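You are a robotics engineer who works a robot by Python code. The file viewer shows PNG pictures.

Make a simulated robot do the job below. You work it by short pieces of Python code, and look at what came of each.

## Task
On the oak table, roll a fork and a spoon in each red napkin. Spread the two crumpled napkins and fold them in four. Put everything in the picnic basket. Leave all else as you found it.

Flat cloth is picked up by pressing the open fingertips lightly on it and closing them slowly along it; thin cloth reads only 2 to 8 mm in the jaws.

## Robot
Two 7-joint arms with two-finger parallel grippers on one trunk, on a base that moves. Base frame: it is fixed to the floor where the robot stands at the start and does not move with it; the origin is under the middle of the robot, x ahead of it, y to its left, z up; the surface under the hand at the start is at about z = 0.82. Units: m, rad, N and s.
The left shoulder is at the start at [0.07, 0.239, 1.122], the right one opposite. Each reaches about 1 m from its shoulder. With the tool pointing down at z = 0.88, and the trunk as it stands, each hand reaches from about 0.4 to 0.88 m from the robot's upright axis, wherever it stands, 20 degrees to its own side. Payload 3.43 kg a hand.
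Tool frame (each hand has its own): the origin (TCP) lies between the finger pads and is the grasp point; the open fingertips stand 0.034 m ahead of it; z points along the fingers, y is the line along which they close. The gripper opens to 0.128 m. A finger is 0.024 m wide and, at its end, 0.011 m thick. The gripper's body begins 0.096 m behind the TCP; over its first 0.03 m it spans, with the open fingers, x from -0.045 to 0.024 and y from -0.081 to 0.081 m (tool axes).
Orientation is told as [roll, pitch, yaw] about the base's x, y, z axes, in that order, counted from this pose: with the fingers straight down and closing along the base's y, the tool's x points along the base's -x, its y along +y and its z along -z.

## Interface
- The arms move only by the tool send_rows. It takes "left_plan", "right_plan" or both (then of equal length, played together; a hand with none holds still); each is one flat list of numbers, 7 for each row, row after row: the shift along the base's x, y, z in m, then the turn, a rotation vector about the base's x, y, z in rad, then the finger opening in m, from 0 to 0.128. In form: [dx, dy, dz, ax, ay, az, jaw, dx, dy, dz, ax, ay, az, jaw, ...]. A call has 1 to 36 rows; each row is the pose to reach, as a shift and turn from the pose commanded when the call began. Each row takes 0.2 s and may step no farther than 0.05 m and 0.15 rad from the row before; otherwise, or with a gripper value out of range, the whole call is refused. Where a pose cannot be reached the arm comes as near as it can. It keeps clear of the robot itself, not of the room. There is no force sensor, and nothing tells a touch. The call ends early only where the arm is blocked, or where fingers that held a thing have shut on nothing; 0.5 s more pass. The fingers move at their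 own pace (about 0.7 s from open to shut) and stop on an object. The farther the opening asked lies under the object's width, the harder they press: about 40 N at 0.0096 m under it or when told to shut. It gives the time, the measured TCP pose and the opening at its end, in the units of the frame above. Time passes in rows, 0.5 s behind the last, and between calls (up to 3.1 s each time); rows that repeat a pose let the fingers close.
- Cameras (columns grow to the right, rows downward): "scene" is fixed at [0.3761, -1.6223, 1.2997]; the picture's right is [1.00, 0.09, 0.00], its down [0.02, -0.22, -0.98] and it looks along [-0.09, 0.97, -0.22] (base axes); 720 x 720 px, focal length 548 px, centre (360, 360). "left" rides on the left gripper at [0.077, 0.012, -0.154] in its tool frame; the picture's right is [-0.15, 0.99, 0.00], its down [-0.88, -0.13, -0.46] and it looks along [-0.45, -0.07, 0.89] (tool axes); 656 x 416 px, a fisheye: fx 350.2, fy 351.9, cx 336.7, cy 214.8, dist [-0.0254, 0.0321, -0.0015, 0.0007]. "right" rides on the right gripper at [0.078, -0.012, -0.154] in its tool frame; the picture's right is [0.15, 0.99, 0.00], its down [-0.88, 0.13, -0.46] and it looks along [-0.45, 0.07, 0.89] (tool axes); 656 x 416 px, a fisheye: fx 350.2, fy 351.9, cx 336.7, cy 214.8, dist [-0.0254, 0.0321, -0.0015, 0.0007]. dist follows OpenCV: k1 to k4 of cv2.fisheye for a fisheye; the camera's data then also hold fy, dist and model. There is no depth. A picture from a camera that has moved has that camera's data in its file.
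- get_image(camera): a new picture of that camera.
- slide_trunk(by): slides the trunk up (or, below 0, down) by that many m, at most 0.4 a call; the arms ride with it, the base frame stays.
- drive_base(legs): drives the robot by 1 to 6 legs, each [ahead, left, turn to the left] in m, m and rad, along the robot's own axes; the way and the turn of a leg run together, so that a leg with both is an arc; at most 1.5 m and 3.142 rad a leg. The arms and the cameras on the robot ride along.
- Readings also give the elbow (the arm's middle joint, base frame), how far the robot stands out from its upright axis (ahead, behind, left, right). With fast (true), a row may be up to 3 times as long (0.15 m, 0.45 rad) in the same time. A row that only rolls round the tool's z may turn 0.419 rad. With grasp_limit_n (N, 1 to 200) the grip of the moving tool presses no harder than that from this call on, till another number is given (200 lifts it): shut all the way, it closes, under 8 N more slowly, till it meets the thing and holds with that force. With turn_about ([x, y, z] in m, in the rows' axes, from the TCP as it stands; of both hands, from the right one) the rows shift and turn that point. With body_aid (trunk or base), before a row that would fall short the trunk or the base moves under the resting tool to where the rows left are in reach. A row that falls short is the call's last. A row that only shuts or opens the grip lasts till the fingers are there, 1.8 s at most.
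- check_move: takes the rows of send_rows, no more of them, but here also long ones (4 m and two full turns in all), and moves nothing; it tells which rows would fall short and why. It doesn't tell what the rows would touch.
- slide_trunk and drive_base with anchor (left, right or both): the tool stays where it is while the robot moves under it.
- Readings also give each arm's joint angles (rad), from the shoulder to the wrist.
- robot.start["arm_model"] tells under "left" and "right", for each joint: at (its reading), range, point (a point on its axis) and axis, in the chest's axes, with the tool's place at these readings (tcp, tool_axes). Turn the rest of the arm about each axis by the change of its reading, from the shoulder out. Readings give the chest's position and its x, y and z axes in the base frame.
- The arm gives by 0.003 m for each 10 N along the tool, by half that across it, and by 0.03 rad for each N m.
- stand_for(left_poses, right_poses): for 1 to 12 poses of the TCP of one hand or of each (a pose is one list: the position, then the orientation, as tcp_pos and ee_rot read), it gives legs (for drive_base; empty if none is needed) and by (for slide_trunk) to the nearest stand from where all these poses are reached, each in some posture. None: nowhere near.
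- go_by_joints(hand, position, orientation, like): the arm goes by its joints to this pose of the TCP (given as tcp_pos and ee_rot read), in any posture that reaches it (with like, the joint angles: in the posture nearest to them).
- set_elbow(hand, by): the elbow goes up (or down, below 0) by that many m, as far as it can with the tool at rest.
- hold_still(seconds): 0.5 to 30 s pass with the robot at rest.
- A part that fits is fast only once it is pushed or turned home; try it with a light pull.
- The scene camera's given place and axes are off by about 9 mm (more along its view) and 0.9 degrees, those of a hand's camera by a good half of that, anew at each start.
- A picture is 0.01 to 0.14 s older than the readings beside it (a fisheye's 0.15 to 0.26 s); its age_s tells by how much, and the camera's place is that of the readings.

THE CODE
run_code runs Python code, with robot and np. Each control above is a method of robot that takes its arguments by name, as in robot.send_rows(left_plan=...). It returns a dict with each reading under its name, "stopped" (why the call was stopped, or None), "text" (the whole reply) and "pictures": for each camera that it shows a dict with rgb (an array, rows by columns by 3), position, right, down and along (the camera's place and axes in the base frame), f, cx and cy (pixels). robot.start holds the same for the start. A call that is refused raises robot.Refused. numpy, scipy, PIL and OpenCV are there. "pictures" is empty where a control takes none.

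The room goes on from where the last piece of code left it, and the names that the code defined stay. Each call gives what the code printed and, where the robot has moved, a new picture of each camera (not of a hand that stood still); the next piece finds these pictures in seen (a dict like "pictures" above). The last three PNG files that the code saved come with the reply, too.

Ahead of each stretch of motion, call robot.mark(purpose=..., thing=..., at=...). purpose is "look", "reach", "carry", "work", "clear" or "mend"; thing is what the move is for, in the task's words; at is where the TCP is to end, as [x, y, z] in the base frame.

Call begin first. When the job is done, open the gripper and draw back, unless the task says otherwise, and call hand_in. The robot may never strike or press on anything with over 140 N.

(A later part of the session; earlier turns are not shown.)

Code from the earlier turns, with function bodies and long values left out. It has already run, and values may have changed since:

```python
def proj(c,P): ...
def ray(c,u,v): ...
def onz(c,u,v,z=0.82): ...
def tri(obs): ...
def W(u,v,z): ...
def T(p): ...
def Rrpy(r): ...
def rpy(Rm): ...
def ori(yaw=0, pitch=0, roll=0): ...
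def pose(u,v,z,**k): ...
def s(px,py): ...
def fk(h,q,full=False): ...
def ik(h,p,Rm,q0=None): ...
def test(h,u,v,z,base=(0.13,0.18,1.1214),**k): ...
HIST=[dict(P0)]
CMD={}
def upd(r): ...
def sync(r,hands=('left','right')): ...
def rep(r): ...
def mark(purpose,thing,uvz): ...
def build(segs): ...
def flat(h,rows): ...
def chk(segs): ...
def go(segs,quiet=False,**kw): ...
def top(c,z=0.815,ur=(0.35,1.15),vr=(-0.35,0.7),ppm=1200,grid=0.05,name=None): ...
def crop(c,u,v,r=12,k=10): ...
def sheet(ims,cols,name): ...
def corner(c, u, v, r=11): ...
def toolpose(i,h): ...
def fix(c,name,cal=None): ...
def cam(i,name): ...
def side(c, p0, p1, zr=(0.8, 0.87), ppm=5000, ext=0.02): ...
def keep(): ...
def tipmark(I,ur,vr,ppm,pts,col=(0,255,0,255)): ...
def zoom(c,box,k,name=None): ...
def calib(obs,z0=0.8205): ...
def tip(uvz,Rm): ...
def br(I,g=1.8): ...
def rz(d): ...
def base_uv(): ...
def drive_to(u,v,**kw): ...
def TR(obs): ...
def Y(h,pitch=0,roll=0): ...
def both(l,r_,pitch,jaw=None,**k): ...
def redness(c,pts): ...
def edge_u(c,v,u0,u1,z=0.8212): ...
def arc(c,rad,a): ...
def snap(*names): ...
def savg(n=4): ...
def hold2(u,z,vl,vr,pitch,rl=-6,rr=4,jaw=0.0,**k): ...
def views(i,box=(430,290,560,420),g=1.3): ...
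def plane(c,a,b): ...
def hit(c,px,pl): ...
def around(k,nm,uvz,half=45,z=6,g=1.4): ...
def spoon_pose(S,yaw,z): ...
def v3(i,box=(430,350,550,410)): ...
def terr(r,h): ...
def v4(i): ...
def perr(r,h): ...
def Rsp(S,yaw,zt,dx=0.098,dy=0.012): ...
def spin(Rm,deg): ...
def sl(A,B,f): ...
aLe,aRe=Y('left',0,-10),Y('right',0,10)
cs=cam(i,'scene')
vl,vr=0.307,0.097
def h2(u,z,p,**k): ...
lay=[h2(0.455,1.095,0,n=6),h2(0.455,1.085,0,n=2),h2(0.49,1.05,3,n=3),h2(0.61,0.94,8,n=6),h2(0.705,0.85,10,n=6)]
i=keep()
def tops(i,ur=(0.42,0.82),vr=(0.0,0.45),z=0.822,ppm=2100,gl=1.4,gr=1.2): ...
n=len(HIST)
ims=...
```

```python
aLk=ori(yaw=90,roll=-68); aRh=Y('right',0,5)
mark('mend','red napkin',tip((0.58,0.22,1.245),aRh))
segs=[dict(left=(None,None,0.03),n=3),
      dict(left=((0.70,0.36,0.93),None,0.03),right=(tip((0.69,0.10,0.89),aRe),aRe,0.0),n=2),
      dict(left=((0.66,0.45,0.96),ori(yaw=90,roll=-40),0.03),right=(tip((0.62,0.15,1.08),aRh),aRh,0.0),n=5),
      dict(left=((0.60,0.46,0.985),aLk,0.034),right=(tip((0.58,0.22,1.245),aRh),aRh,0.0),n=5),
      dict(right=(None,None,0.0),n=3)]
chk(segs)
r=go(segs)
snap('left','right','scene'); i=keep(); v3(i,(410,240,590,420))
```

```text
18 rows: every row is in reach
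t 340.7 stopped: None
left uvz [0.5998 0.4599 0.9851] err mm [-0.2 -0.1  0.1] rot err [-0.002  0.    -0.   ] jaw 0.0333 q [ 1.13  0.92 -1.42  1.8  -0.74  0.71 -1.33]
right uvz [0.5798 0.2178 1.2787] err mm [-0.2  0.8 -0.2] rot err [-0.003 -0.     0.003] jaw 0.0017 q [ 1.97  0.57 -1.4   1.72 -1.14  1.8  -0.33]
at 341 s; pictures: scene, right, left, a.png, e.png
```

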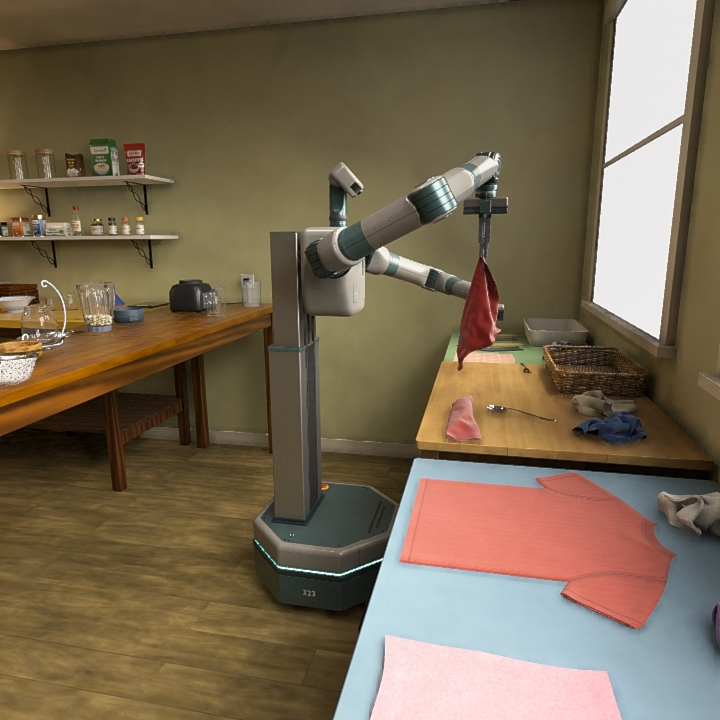

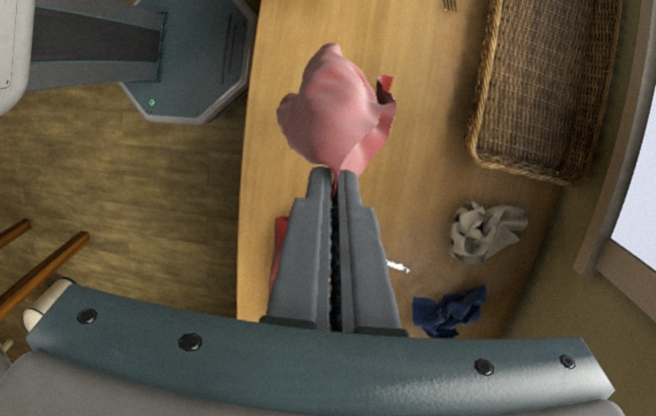

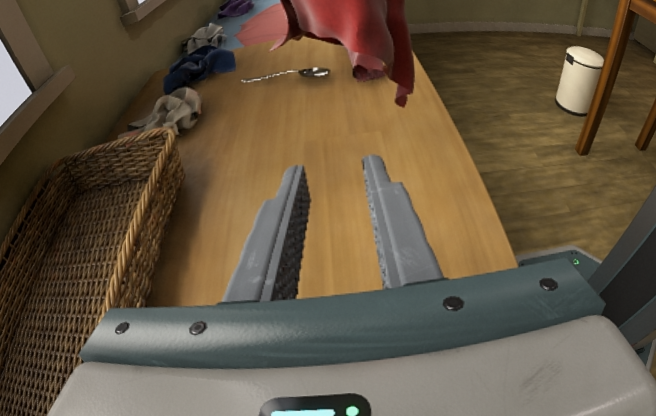

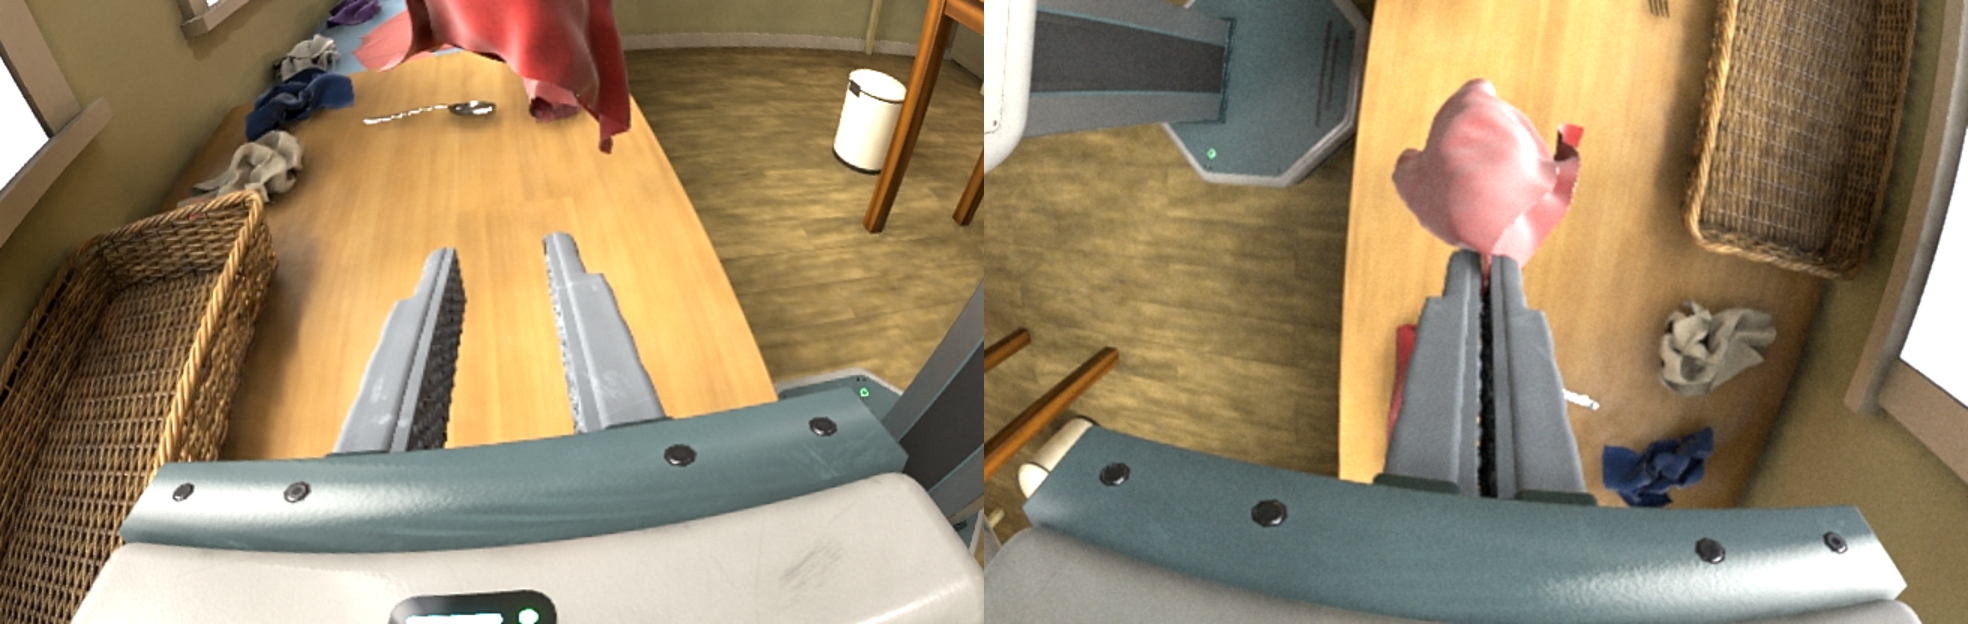

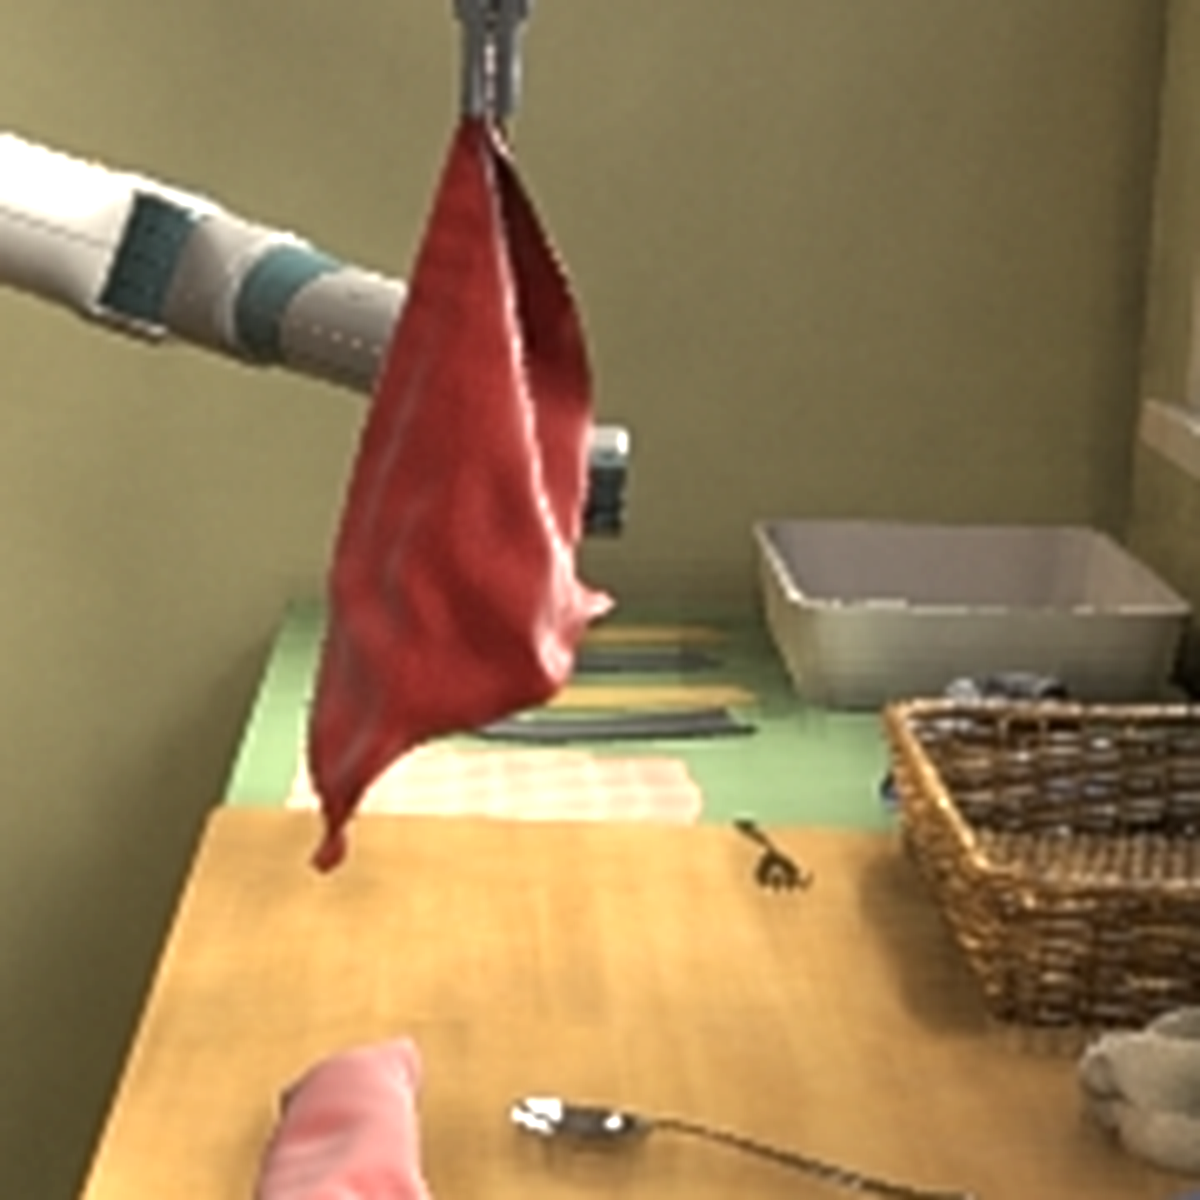

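```python
cs,cl,cr=cam(i,'scene'),cam(i,'left'),cam(i,'right')
sheet([br(zoom(HIST[i]['left'],(250,0,430,120),5.5),1.8),br(zoom(HIST[i]['right'],(310,40,430,180),6),1.5),br(zoom(HIST[i]['scene'],(450,295,515,375),10.5),1.5)],3,'/tmp/a.png')
print('tab',TR([(cr,393,77),(cs,410+610/6.667,240+600/6.667)]))
P_=TR([(cr,393,77),(cs,410+610/6.667,240+600/6.667)])[0]; print(proj(cl,W(*P_)))
print('A',TR([(cl,403,101),(cs,410+325/6.667,240+868/6.667)]))
```

```text
tab (array([0.6451, 0.2947, 1.0072]), [[-0.1, -0.0], [0.0, -0.0]])
[271.01030151  51.82737321]
A (array([0.5154, 0.2081, 0.884 ]), [[1.7, -0.5], [0.7, 0.2]])
at 341 s; pictures: none, as the robot has not moved
```

View /tmp/a.png

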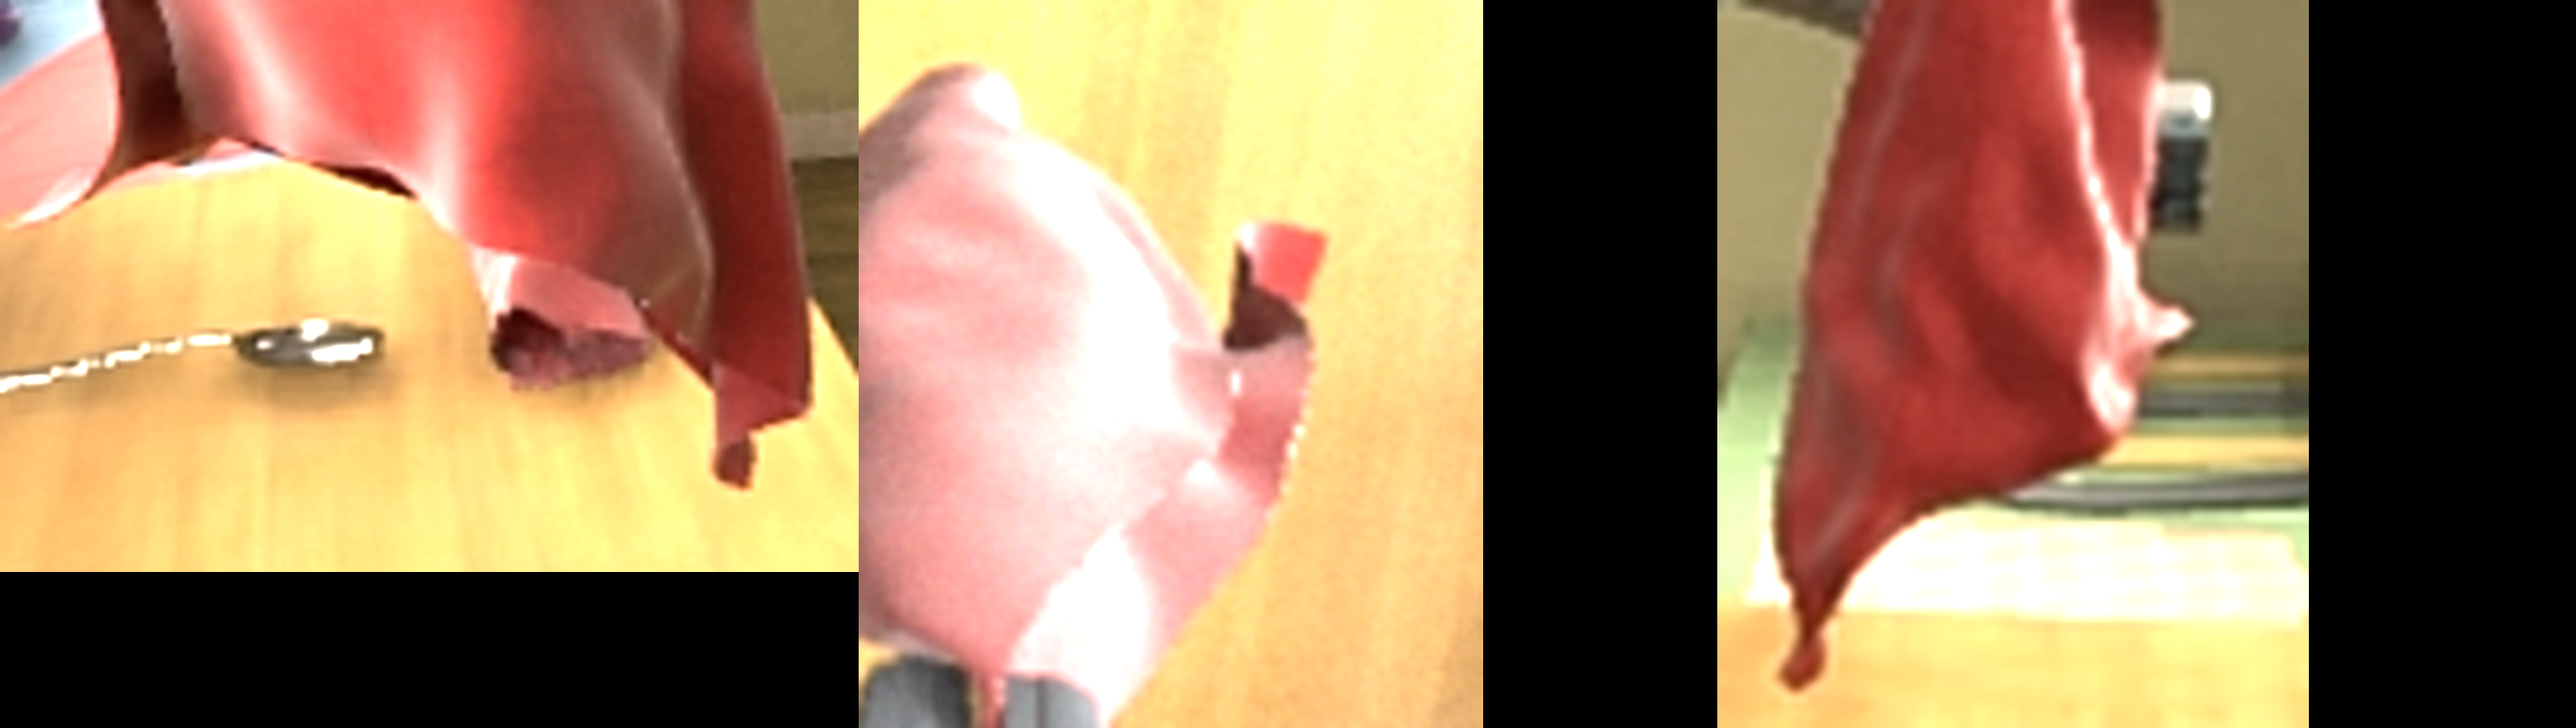

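```python
Cq,e=TR([(cl,252.5,47),(cr,393,77),(cs,501.5,330)]); print(Cq,e)
aLg=ori(yaw=90,roll=-72); dL=T(aLg[:,2])
Cp=np.array([Cq[0]-0.010,Cq[1],Cq[2]+0.012])
segs=[dict(left=(tip(Cp-0.055*dL,aLg),aLg,0.044),n=5)]
chk(segs)
mark('reach','red napkin',Cp)
r=go(segs)
snap('left','right','scene'); i=keep()
sheet([br(zoom(HIST[i]['left'],(220,0,450,230),3.7),1.7),br(zoom(HIST[i]['right'],(290,0,460,170),5),1.4)],2,'/tmp/a.png')
```

```text
[0.6497 0.2949 1.011 ] [[12.3, 2.1], [4.2, 0.6], [1.5, -1.1]]
5 rows: every row is in reach
t 346.3 stopped: None
left uvz [0.6398 0.3792 1.0504] err mm [ 0.1 -0.4 -0.1] rot err [ 0.002 -0.001 -0.003] jaw 0.0452 q [ 1.26  0.75 -1.43  1.73 -0.71  0.66 -1.21]
right uvz [0.5799 0.217  1.279 ] err mm [-0.1  0.   0.1] rot err [-0.003 -0.     0.003] jaw 0.0017 q [ 1.97  0.57 -1.4   1.72 -1.14  1.8  -0.33]
at 346 s; pictures: scene, left, a.png
```

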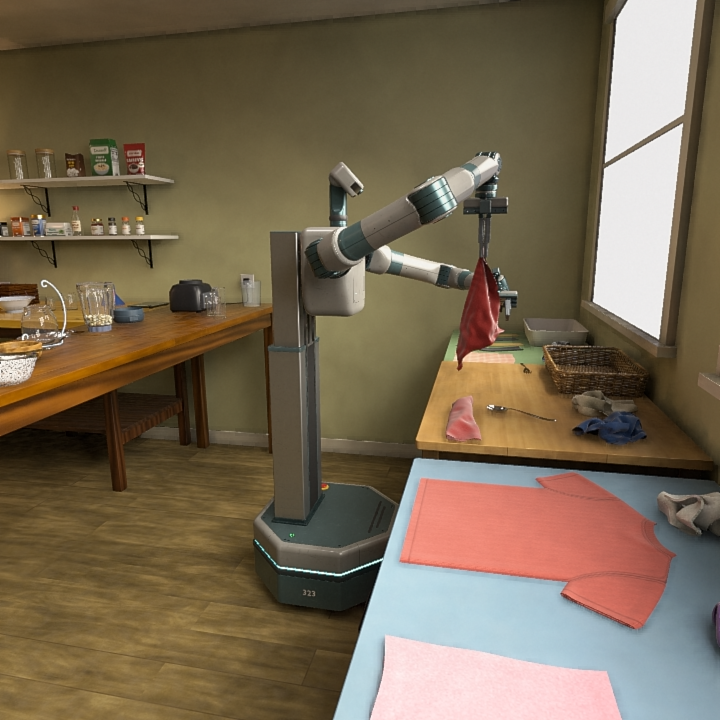

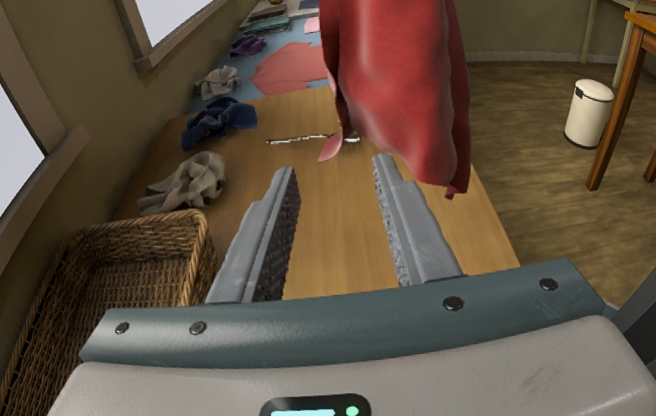

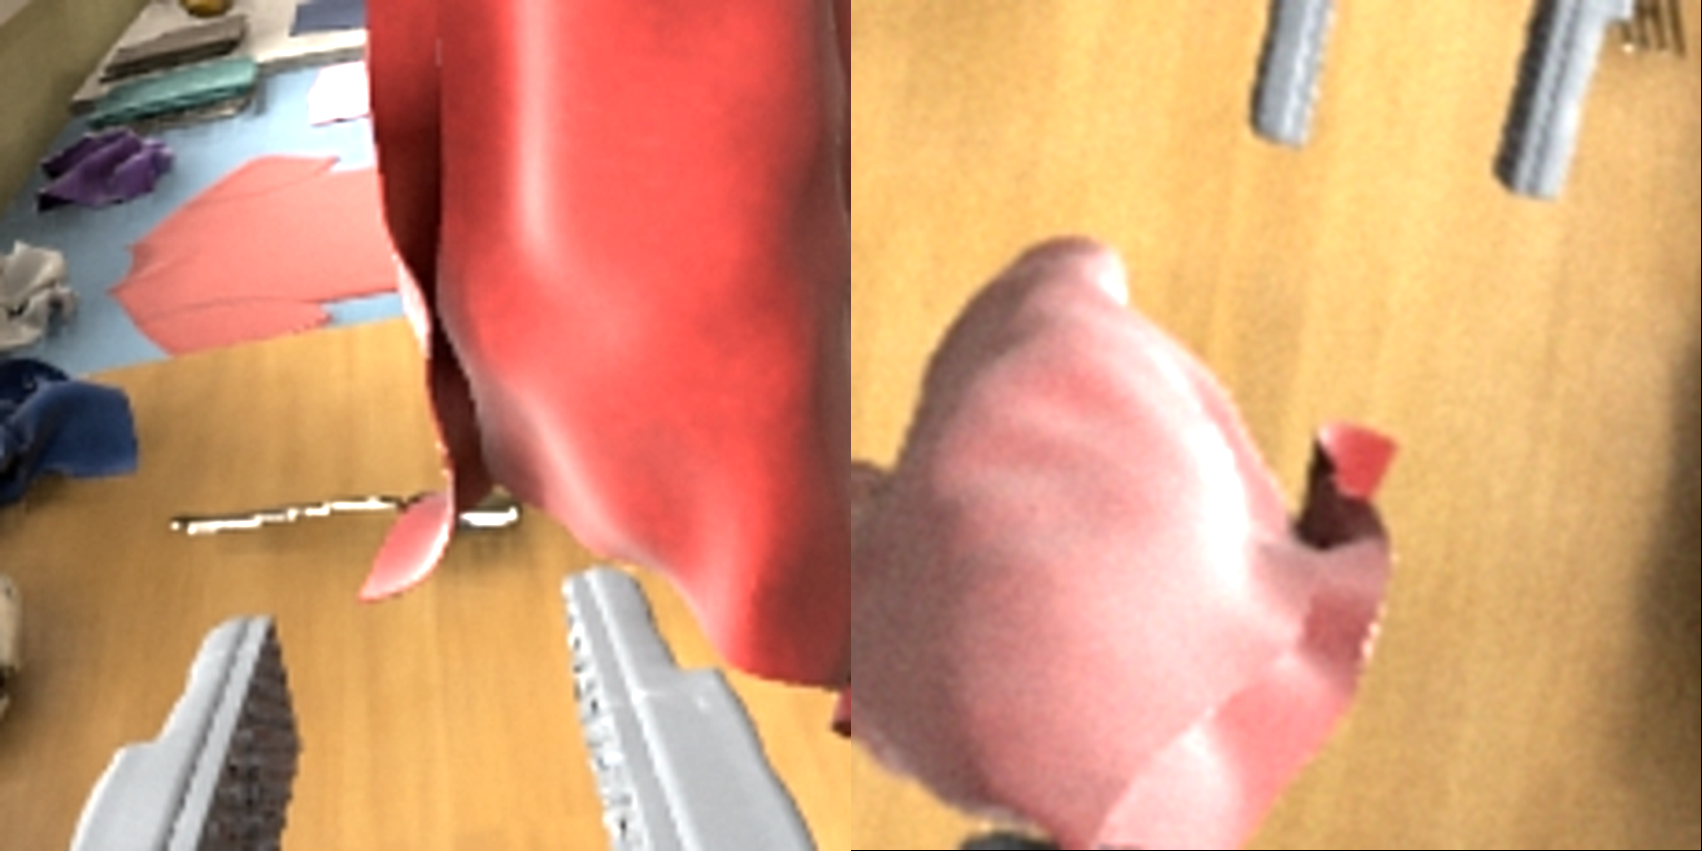

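```python
cs,cl,cr=cam(i,'scene'),cam(i,'left'),cam(i,'right')
Cq,e=TR([(cl,317.8,162.2),(cr,399.4,88)]); print(Cq,e)
Cb,e=TR([(cl,220+445/3.7,545/3.7),(cr,290+(1318-850)/5,432/5)]); print(Cb,e)
Ct=np.array([(Cq[0]+Cb[0])/2+0.001,Cb[1]-0.026,Cq[2]+0.002])
print(Ct)
segs=[dict(left=(tip(Ct-0.04*dL,aLg),aLg,0.034),n=3),dict(left=(tip(Ct,aLg),aLg,0.032),n=3),dict(left=(None,None,0.0),n=4),dict(left=(None,None,0.0),n=1)]
chk(segs)
if np.linalg.norm(Cq-[0.647,0.295,1.01])<0.025:
    mark('reach','red napkin',tip(Ct,aLg))
    r=go(segs,grasp_limit_n=25)
    snap('left','right','scene'); i=keep()
    sheet([br(zoom(HIST[i]['left'],(220,30,450,260),3.7),1.7),br(zoom(HIST[i]['right'],(290,0,460,170),5),1.4)],2,'/tmp/a.png')
```

```text
[0.6564 0.2822 1.007 ] [[1.1, 0.0], [0.7, 0.2]]
[0.6361 0.2803 1.0166] [[2.0, 0.0], [1.3, 0.3]]
[0.64725 0.2543  1.009  ]
11 rows: every row is in reach
t 350.1 stopped: None
left uvz [0.647  0.2863 1.0196] err mm [-0.3 -0.3  0.1] rot err [0.002 0.003 0.003] jaw 0.0017 q [ 1.26  0.56 -1.5   1.65 -0.78  0.52 -1.16]
right uvz [0.5801 0.2166 1.2789] err mm [ 0.1 -0.5  0. ] rot err [-0.002 -0.     0.003] jaw 0.0017 q [ 1.97  0.57 -1.4   1.72 -1.14  1.8  -0.33]
at 350 s; pictures: scene, left, a.png
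```

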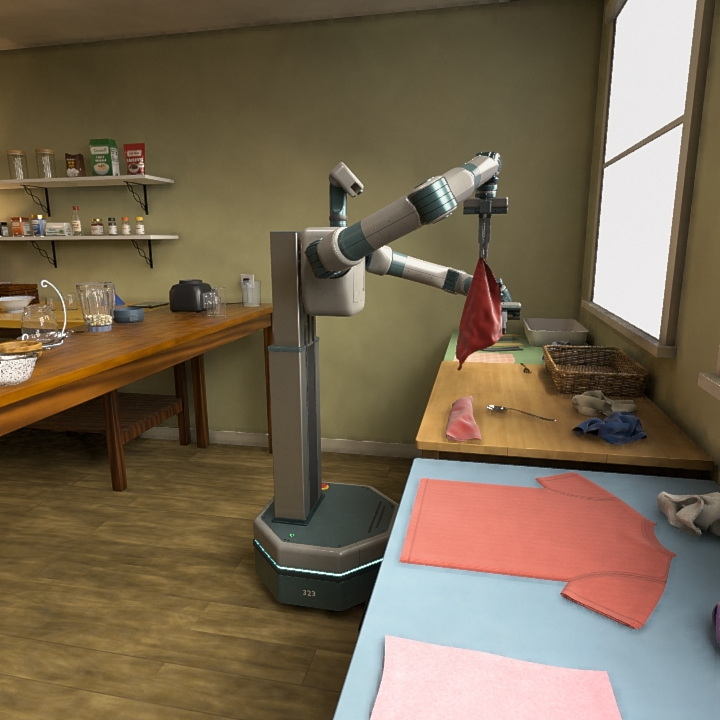

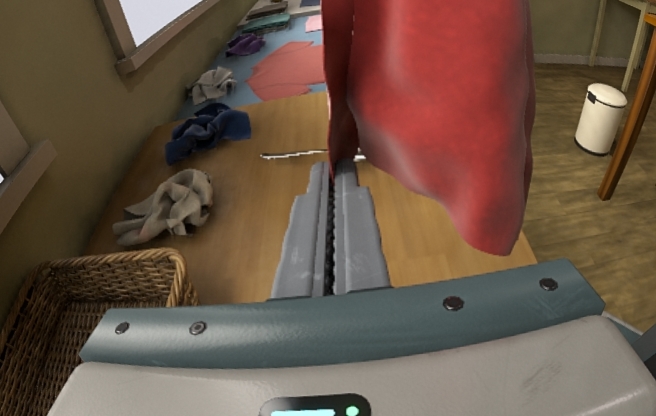

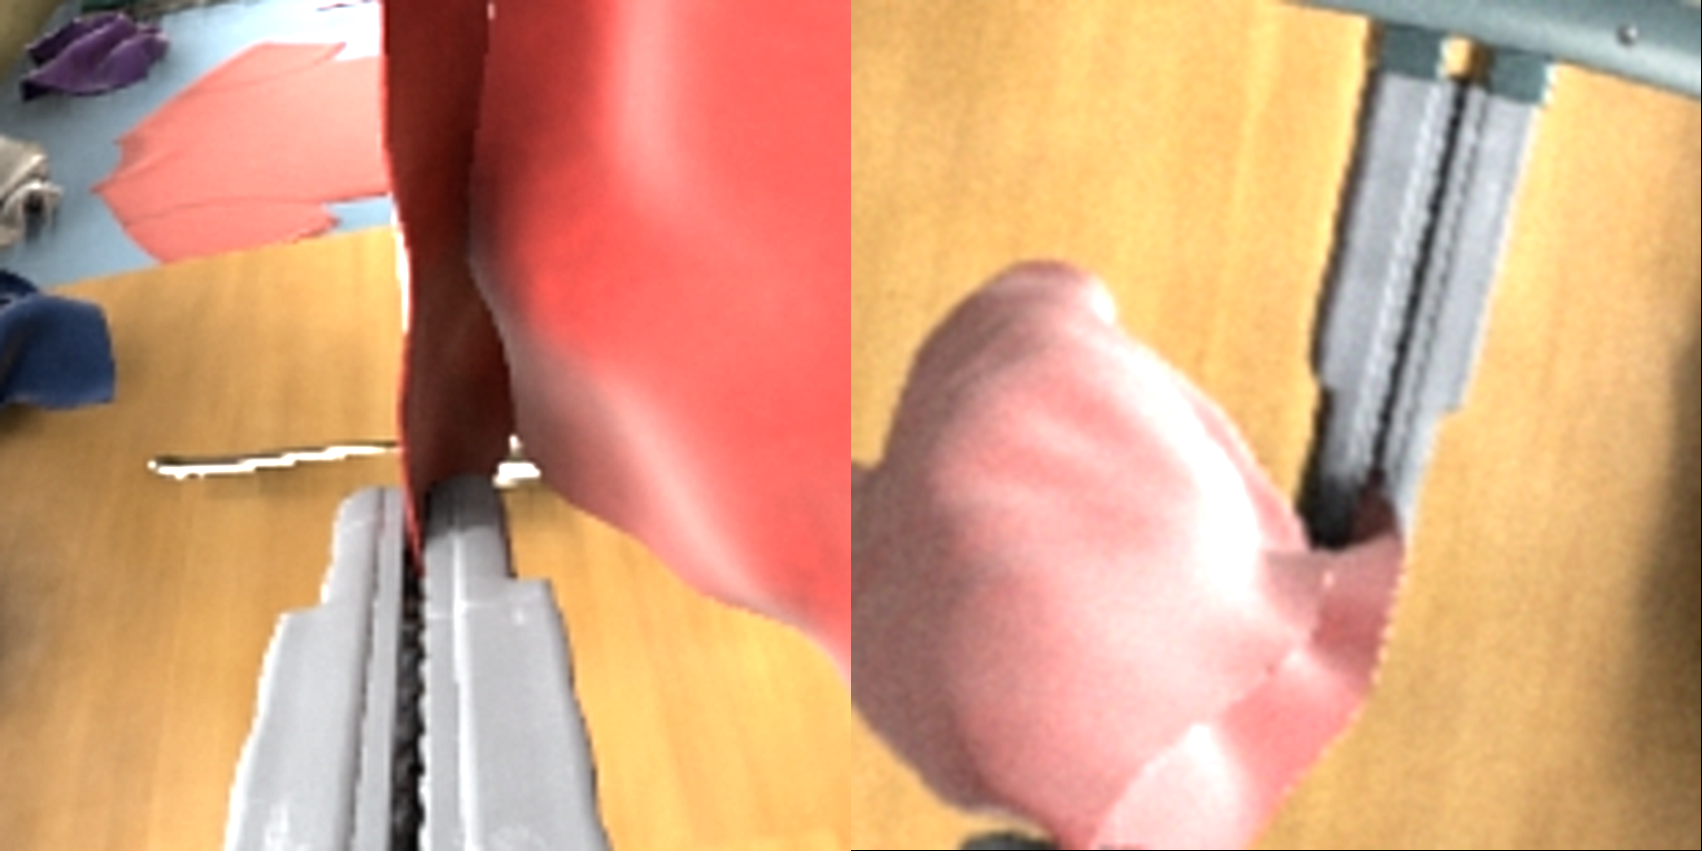

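```python
def tipof(h): return T(CMD[h][0])+0.034*T(CMD[h][1][:,2])
def swing(top_h,P1,sep,Rtop,Rlow,N=12):
    low='left' if top_h=='right' else 'right'; sg=1 if low=='left' else -1
    P0=tipof(top_h); rel0=tipof(low)-P0; d0=np.linalg.norm(rel0); e0=rel0/d0; e1=np.array([0,sg,0.]); om=np.arccos(e0@e1)
    A0,B0=CMD[top_h][1],CMD[low][1]; out=[]
    for k in range(1,N+1):
        f=k/N; P=P0*(1-f)+np.array(P1)*f
        e=(np.sin((1-f)*om)*e0+np.sin(f*om)*e1)/np.sin(om); d=min(d0,sep)-0.012*np.sin(np.pi*f)+(sep-min(d0,sep))*f**3
        A_,B_=sl(A0,Rtop,f),sl(B0,Rlow,f)
        out.append({top_h:(tip(P,A_),A_,0.0),low:(tip(P+d*e,B_),B_,0.0),'n':1})
    return out
aLe,aRe=Y('left',0,-6),Y('right',0,6)
segs=swing('right',(0.48,0.092,1.14),0.266,aRe,aLe,13)
chk(segs)
mark('mend','red napkin',segs[-1]['left'][0])
r=go(segs)
snap('left','right','scene'); i=keep(); v3(i,(390,240,570,420))
```

```text
13 rows: every row is in reach
t 353.3 stopped: None
left uvz [0.4801 0.3582 1.174 ] err mm [ 0.1 -3.3  0.2] rot err [-0.005  0.002 -0.001] jaw 0.002 q [ 2.37  0.3  -2.03  2.05 -0.9   1.03 -0.17]
right uvz [0.4799 0.0896 1.1736] err mm [-0.1  1.2 -0.2] rot err [0.008 0.    0.002] jaw 0.0017 q [ 1.85  1.01 -1.4   2.2  -1.17  1.7  -0.32]
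at 354 s; pictures: scene, right, left, a.png, e.png
```

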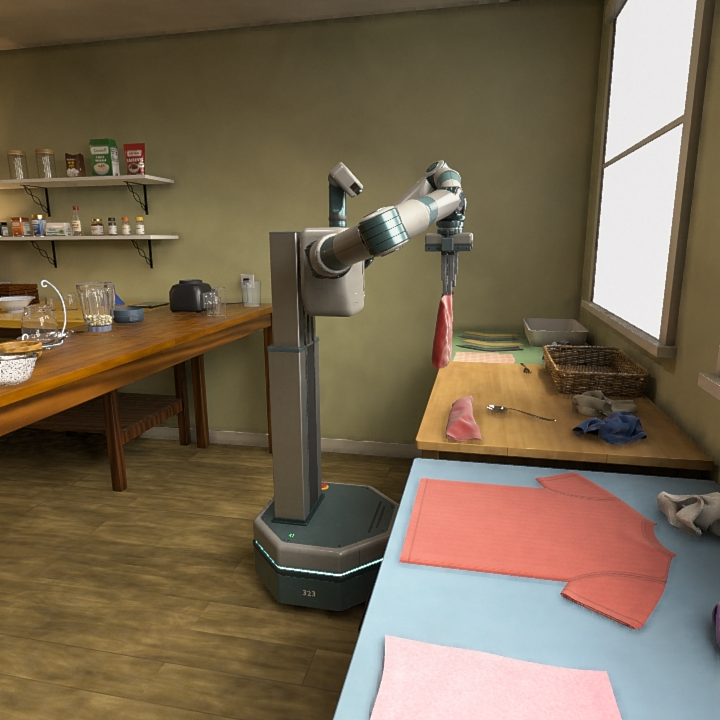

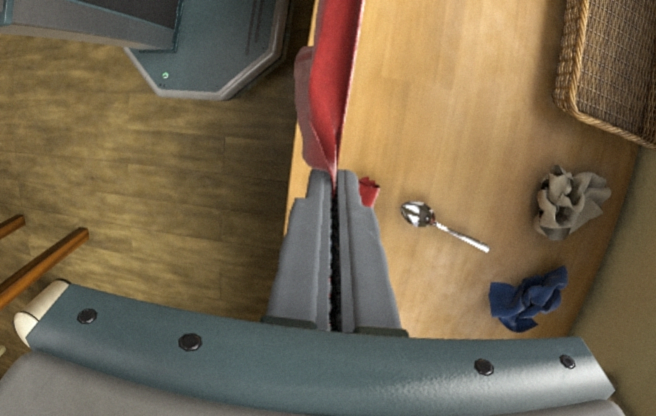

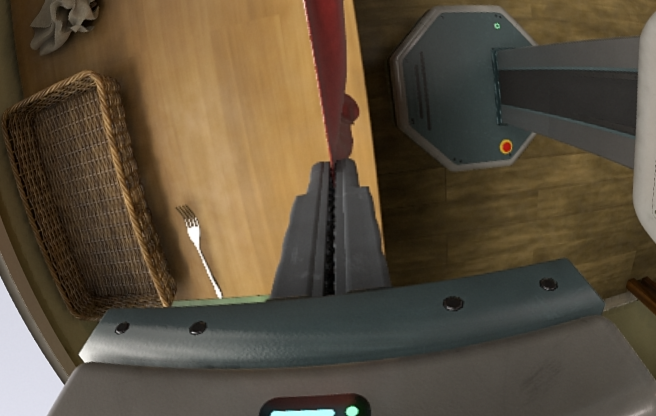

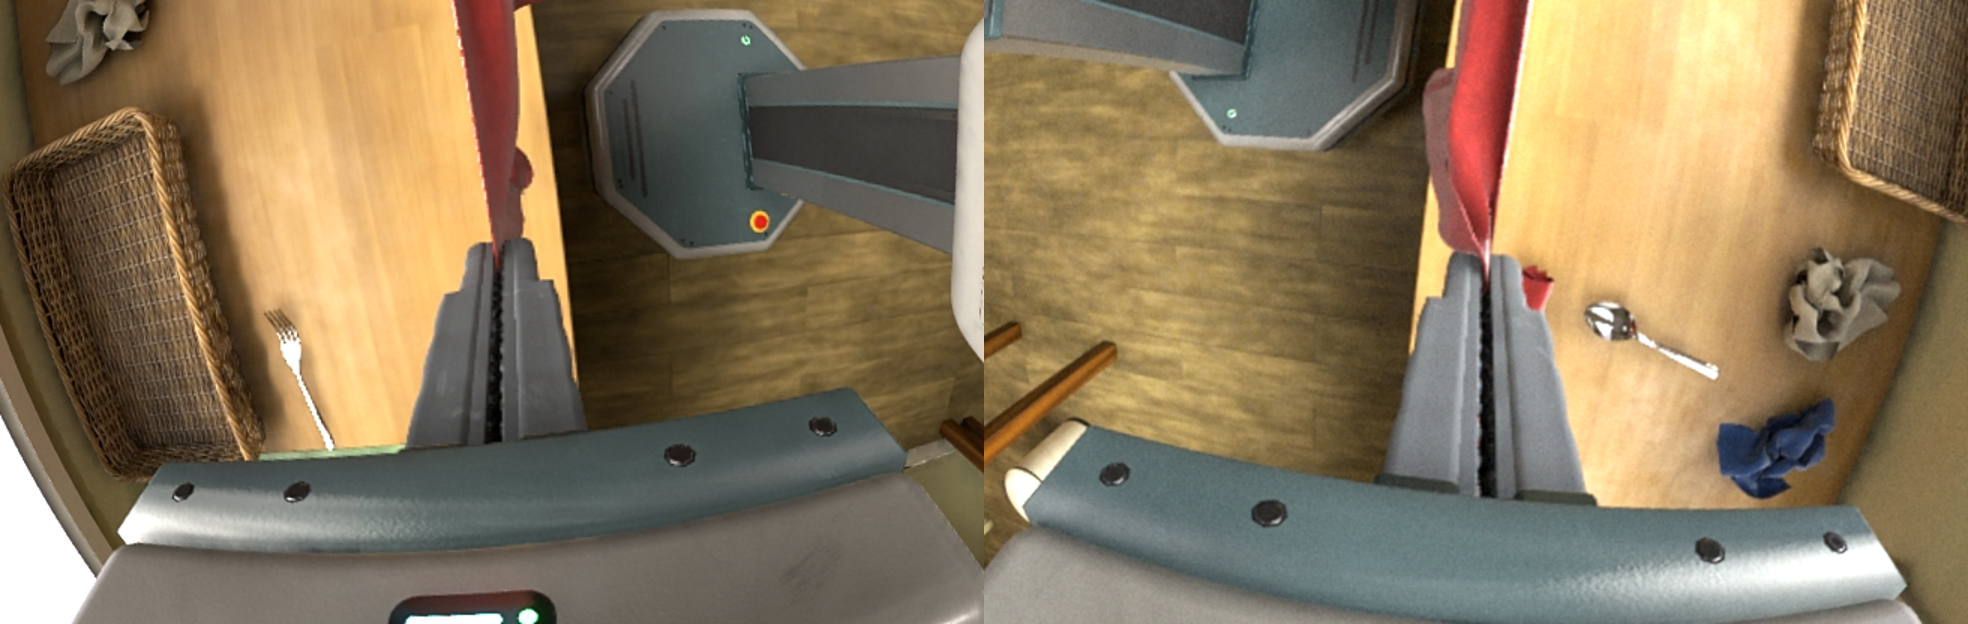

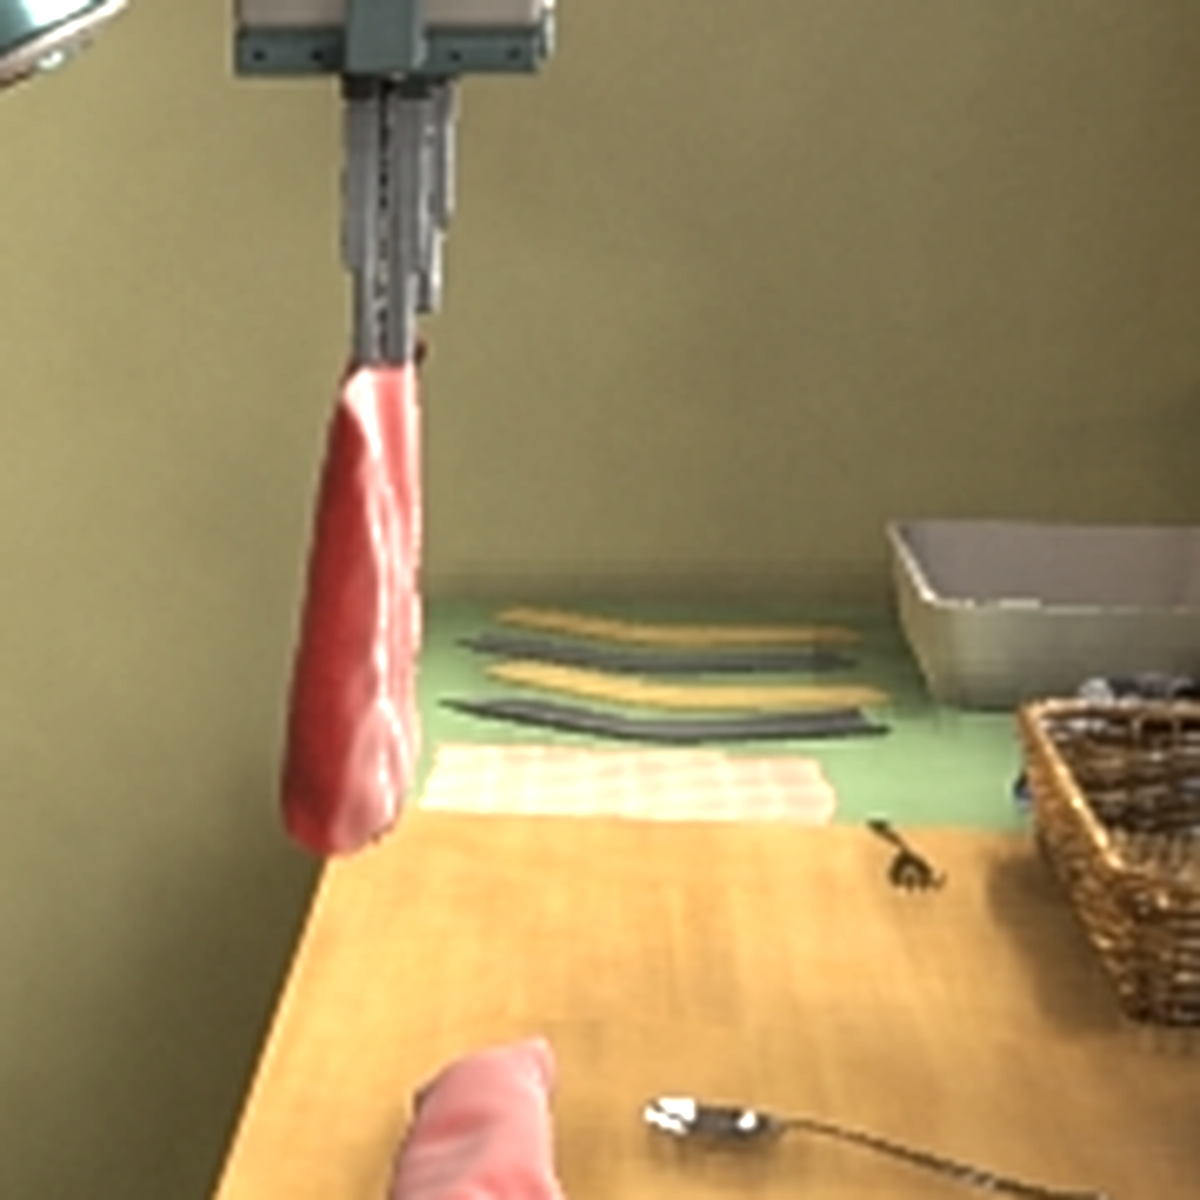

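```python
vl,vr=0.357,0.092
def h2(u,z,p,**k): return hold2(u,z,vl,vr,p,rl=-6,rr=6,**k)
lay=[h2(0.445,1.085,0,n=4),h2(0.445,1.06,0,n=2),h2(0.49,1.015,2,n=3),h2(0.61,0.92,6,n=5),h2(0.715,0.845,8,n=5),h2(0.735,0.832,8,n=3)]
c_=chk(lay)
if 'every row' in c_['text']:
    mark('mend','red napkin',(0.74,0.22,0.866))
    r=go(lay)
    snap('left','right','scene'); i=keep(); tops(i); br(zoom(HIST[i]['scene'],(430,350,550,420),10),1.3).save('/tmp/e.png')
```

```text
22 rows: every row is in reach
t 360.0 stopped: None
left uvz [0.7389 0.356  0.8668] err mm [-0.9 -4.6  1.3] rot err [-0.005  0.    -0.   ] jaw 0.002 q [ 1.6   0.04 -2.17  0.93 -0.97  1.14 -0.87]
right uvz [0.7387 0.089  0.8655] err mm [-1.1  0.5  0. ] rot err [ 0.01   0.    -0.004] jaw 0.0017 q [ 1.38  0.56 -1.62  1.12 -1.48  1.42 -1.04]
at 360 s; pictures: scene, right, left, b.png, e.png
```

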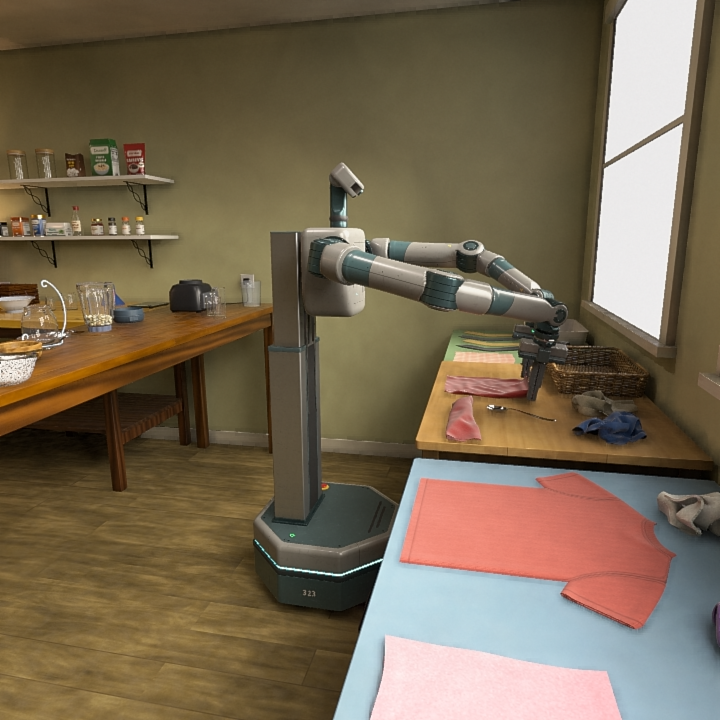

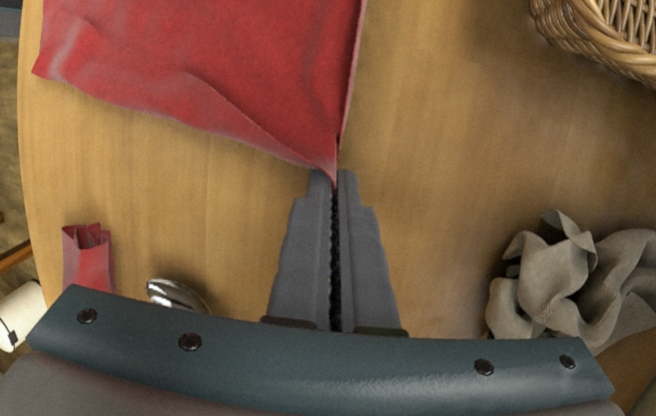

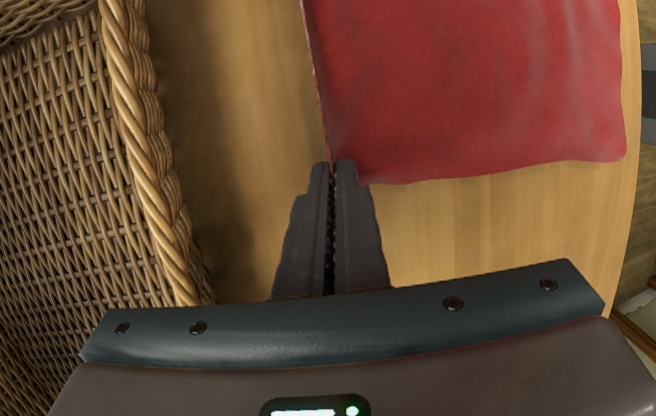

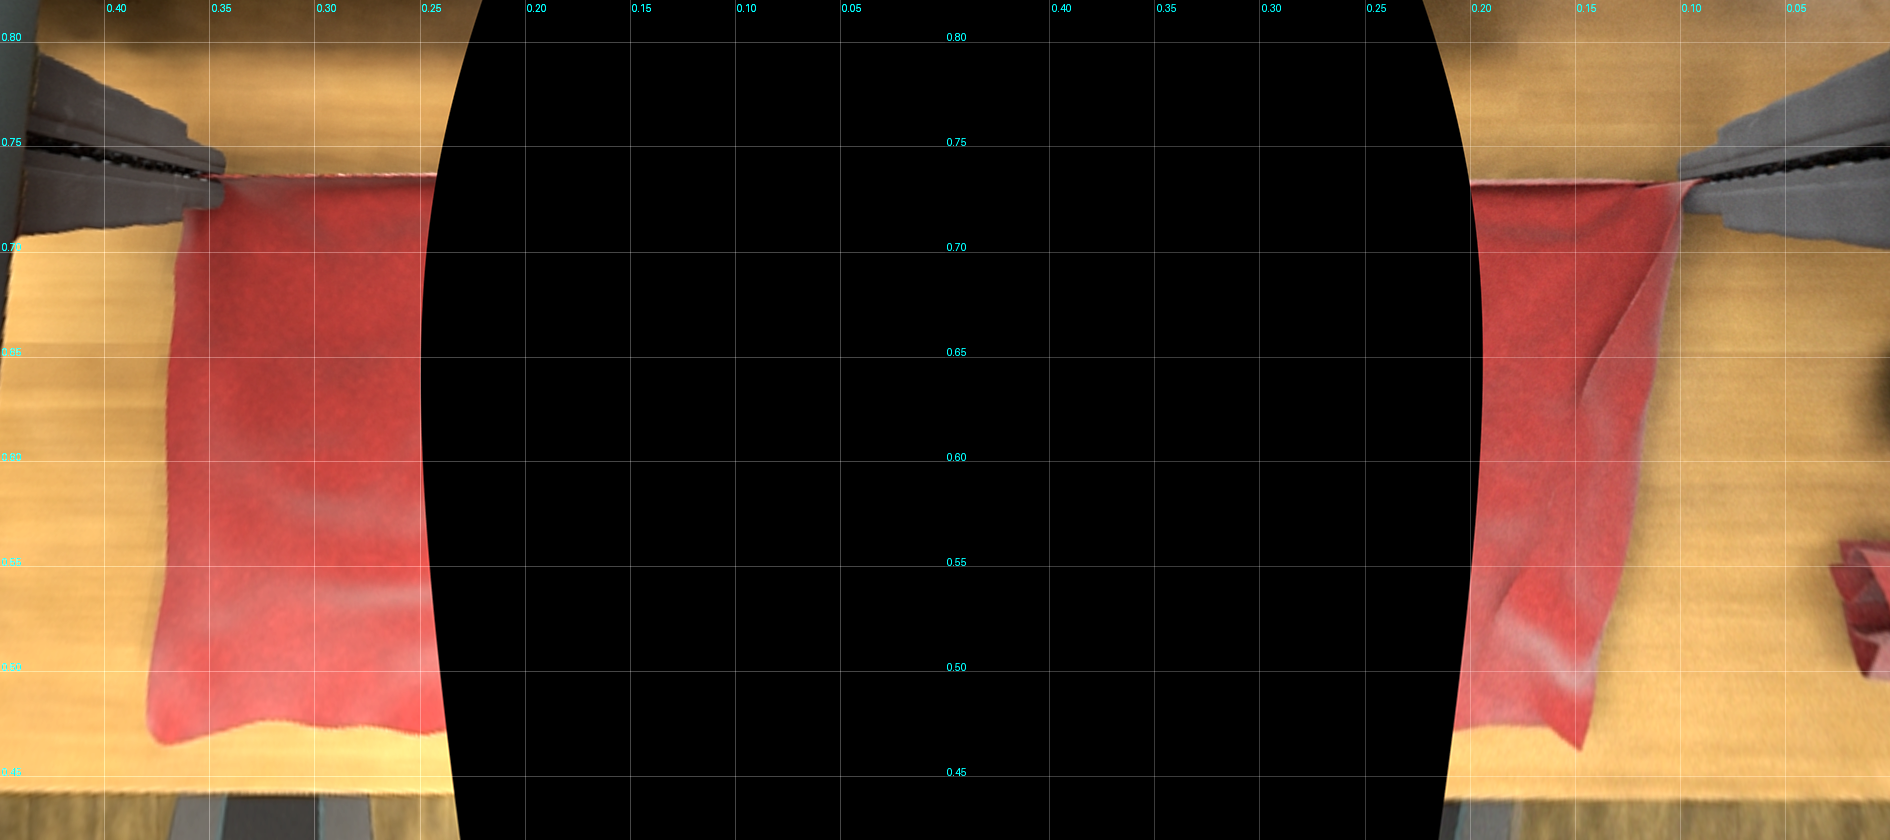

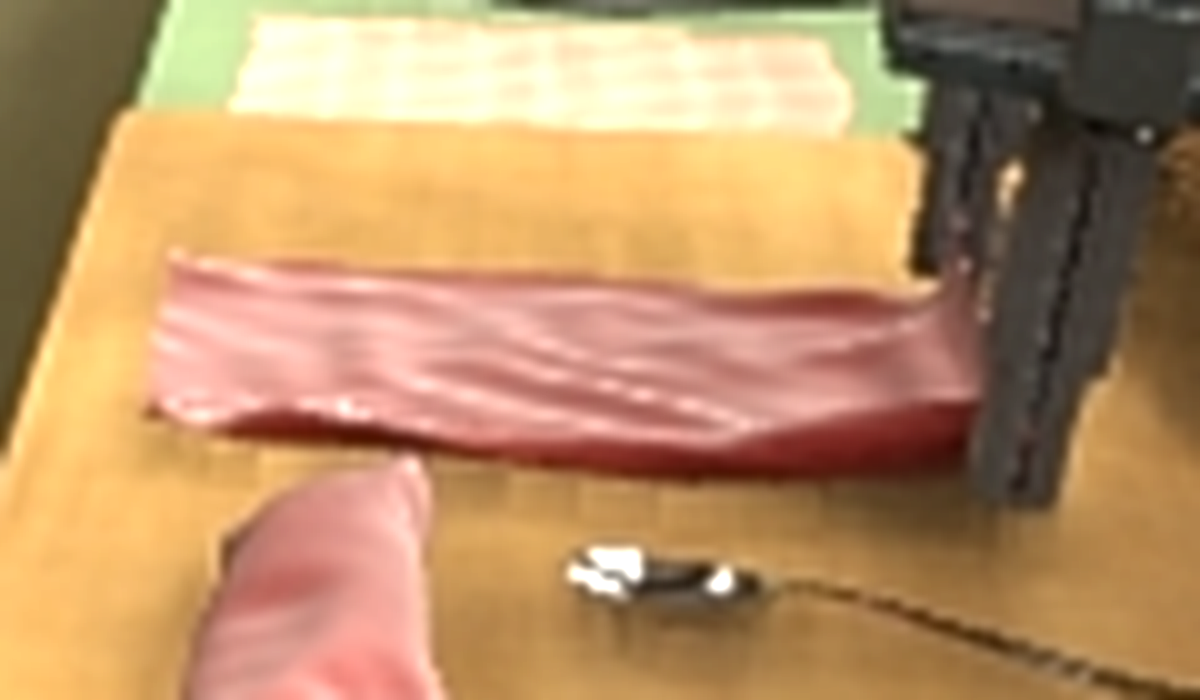

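```python
vl,vr=0.355,0.094
rel=[hold2(0.737,0.829,vl,vr,8,rl=-6,rr=6,jaw=0.014,n=3),hold2(0.768,0.828,vl,vr,2,rl=-3,rr=3,jaw=0.014,n=4),hold2(0.768,0.87,vl,vr,0,rl=0,rr=0,jaw=0.02,n=2)]
chk(rel)
mark('clear','red napkin',(0.768,0.22,0.904))
r=go(rel,quiet=True)
segs=[dict(left=((0.62,0.385,0.93),Y('left',0,0),0.02),right=((0.53,0.125,0.93),Y('right',0,0),0.03),n=6)]
chk(segs)
mark('reach','red napkin',(0.52,0.18,0.86))
r=go(segs)
snap('left','right','scene'); i=keep(); tops(i); br(zoom(HIST[i]['scene'],(430,350,550,420),10),1.3).save('/tmp/e.png')
```

```text
9 rows: every row is in reach
6 rows: every row is in reach
t 365.2 stopped: None
left uvz [0.6198 0.3855 0.9302] err mm [-0.2  0.5  0.2] rot err [-0.    -0.002 -0.003] jaw 0.0201 q [ 1.87  0.2  -2.23  1.69 -1.3   0.96 -0.26]
right uvz [0.5302 0.1249 0.9302] err mm [ 0.2 -0.1  0.2] rot err [ 0.002 -0.    -0.002] jaw 0.03 q [ 1.49  0.85 -1.7   2.13 -1.72  1.44 -0.27]
at 365 s; pictures: scene, right, left, b.png, e.png
```

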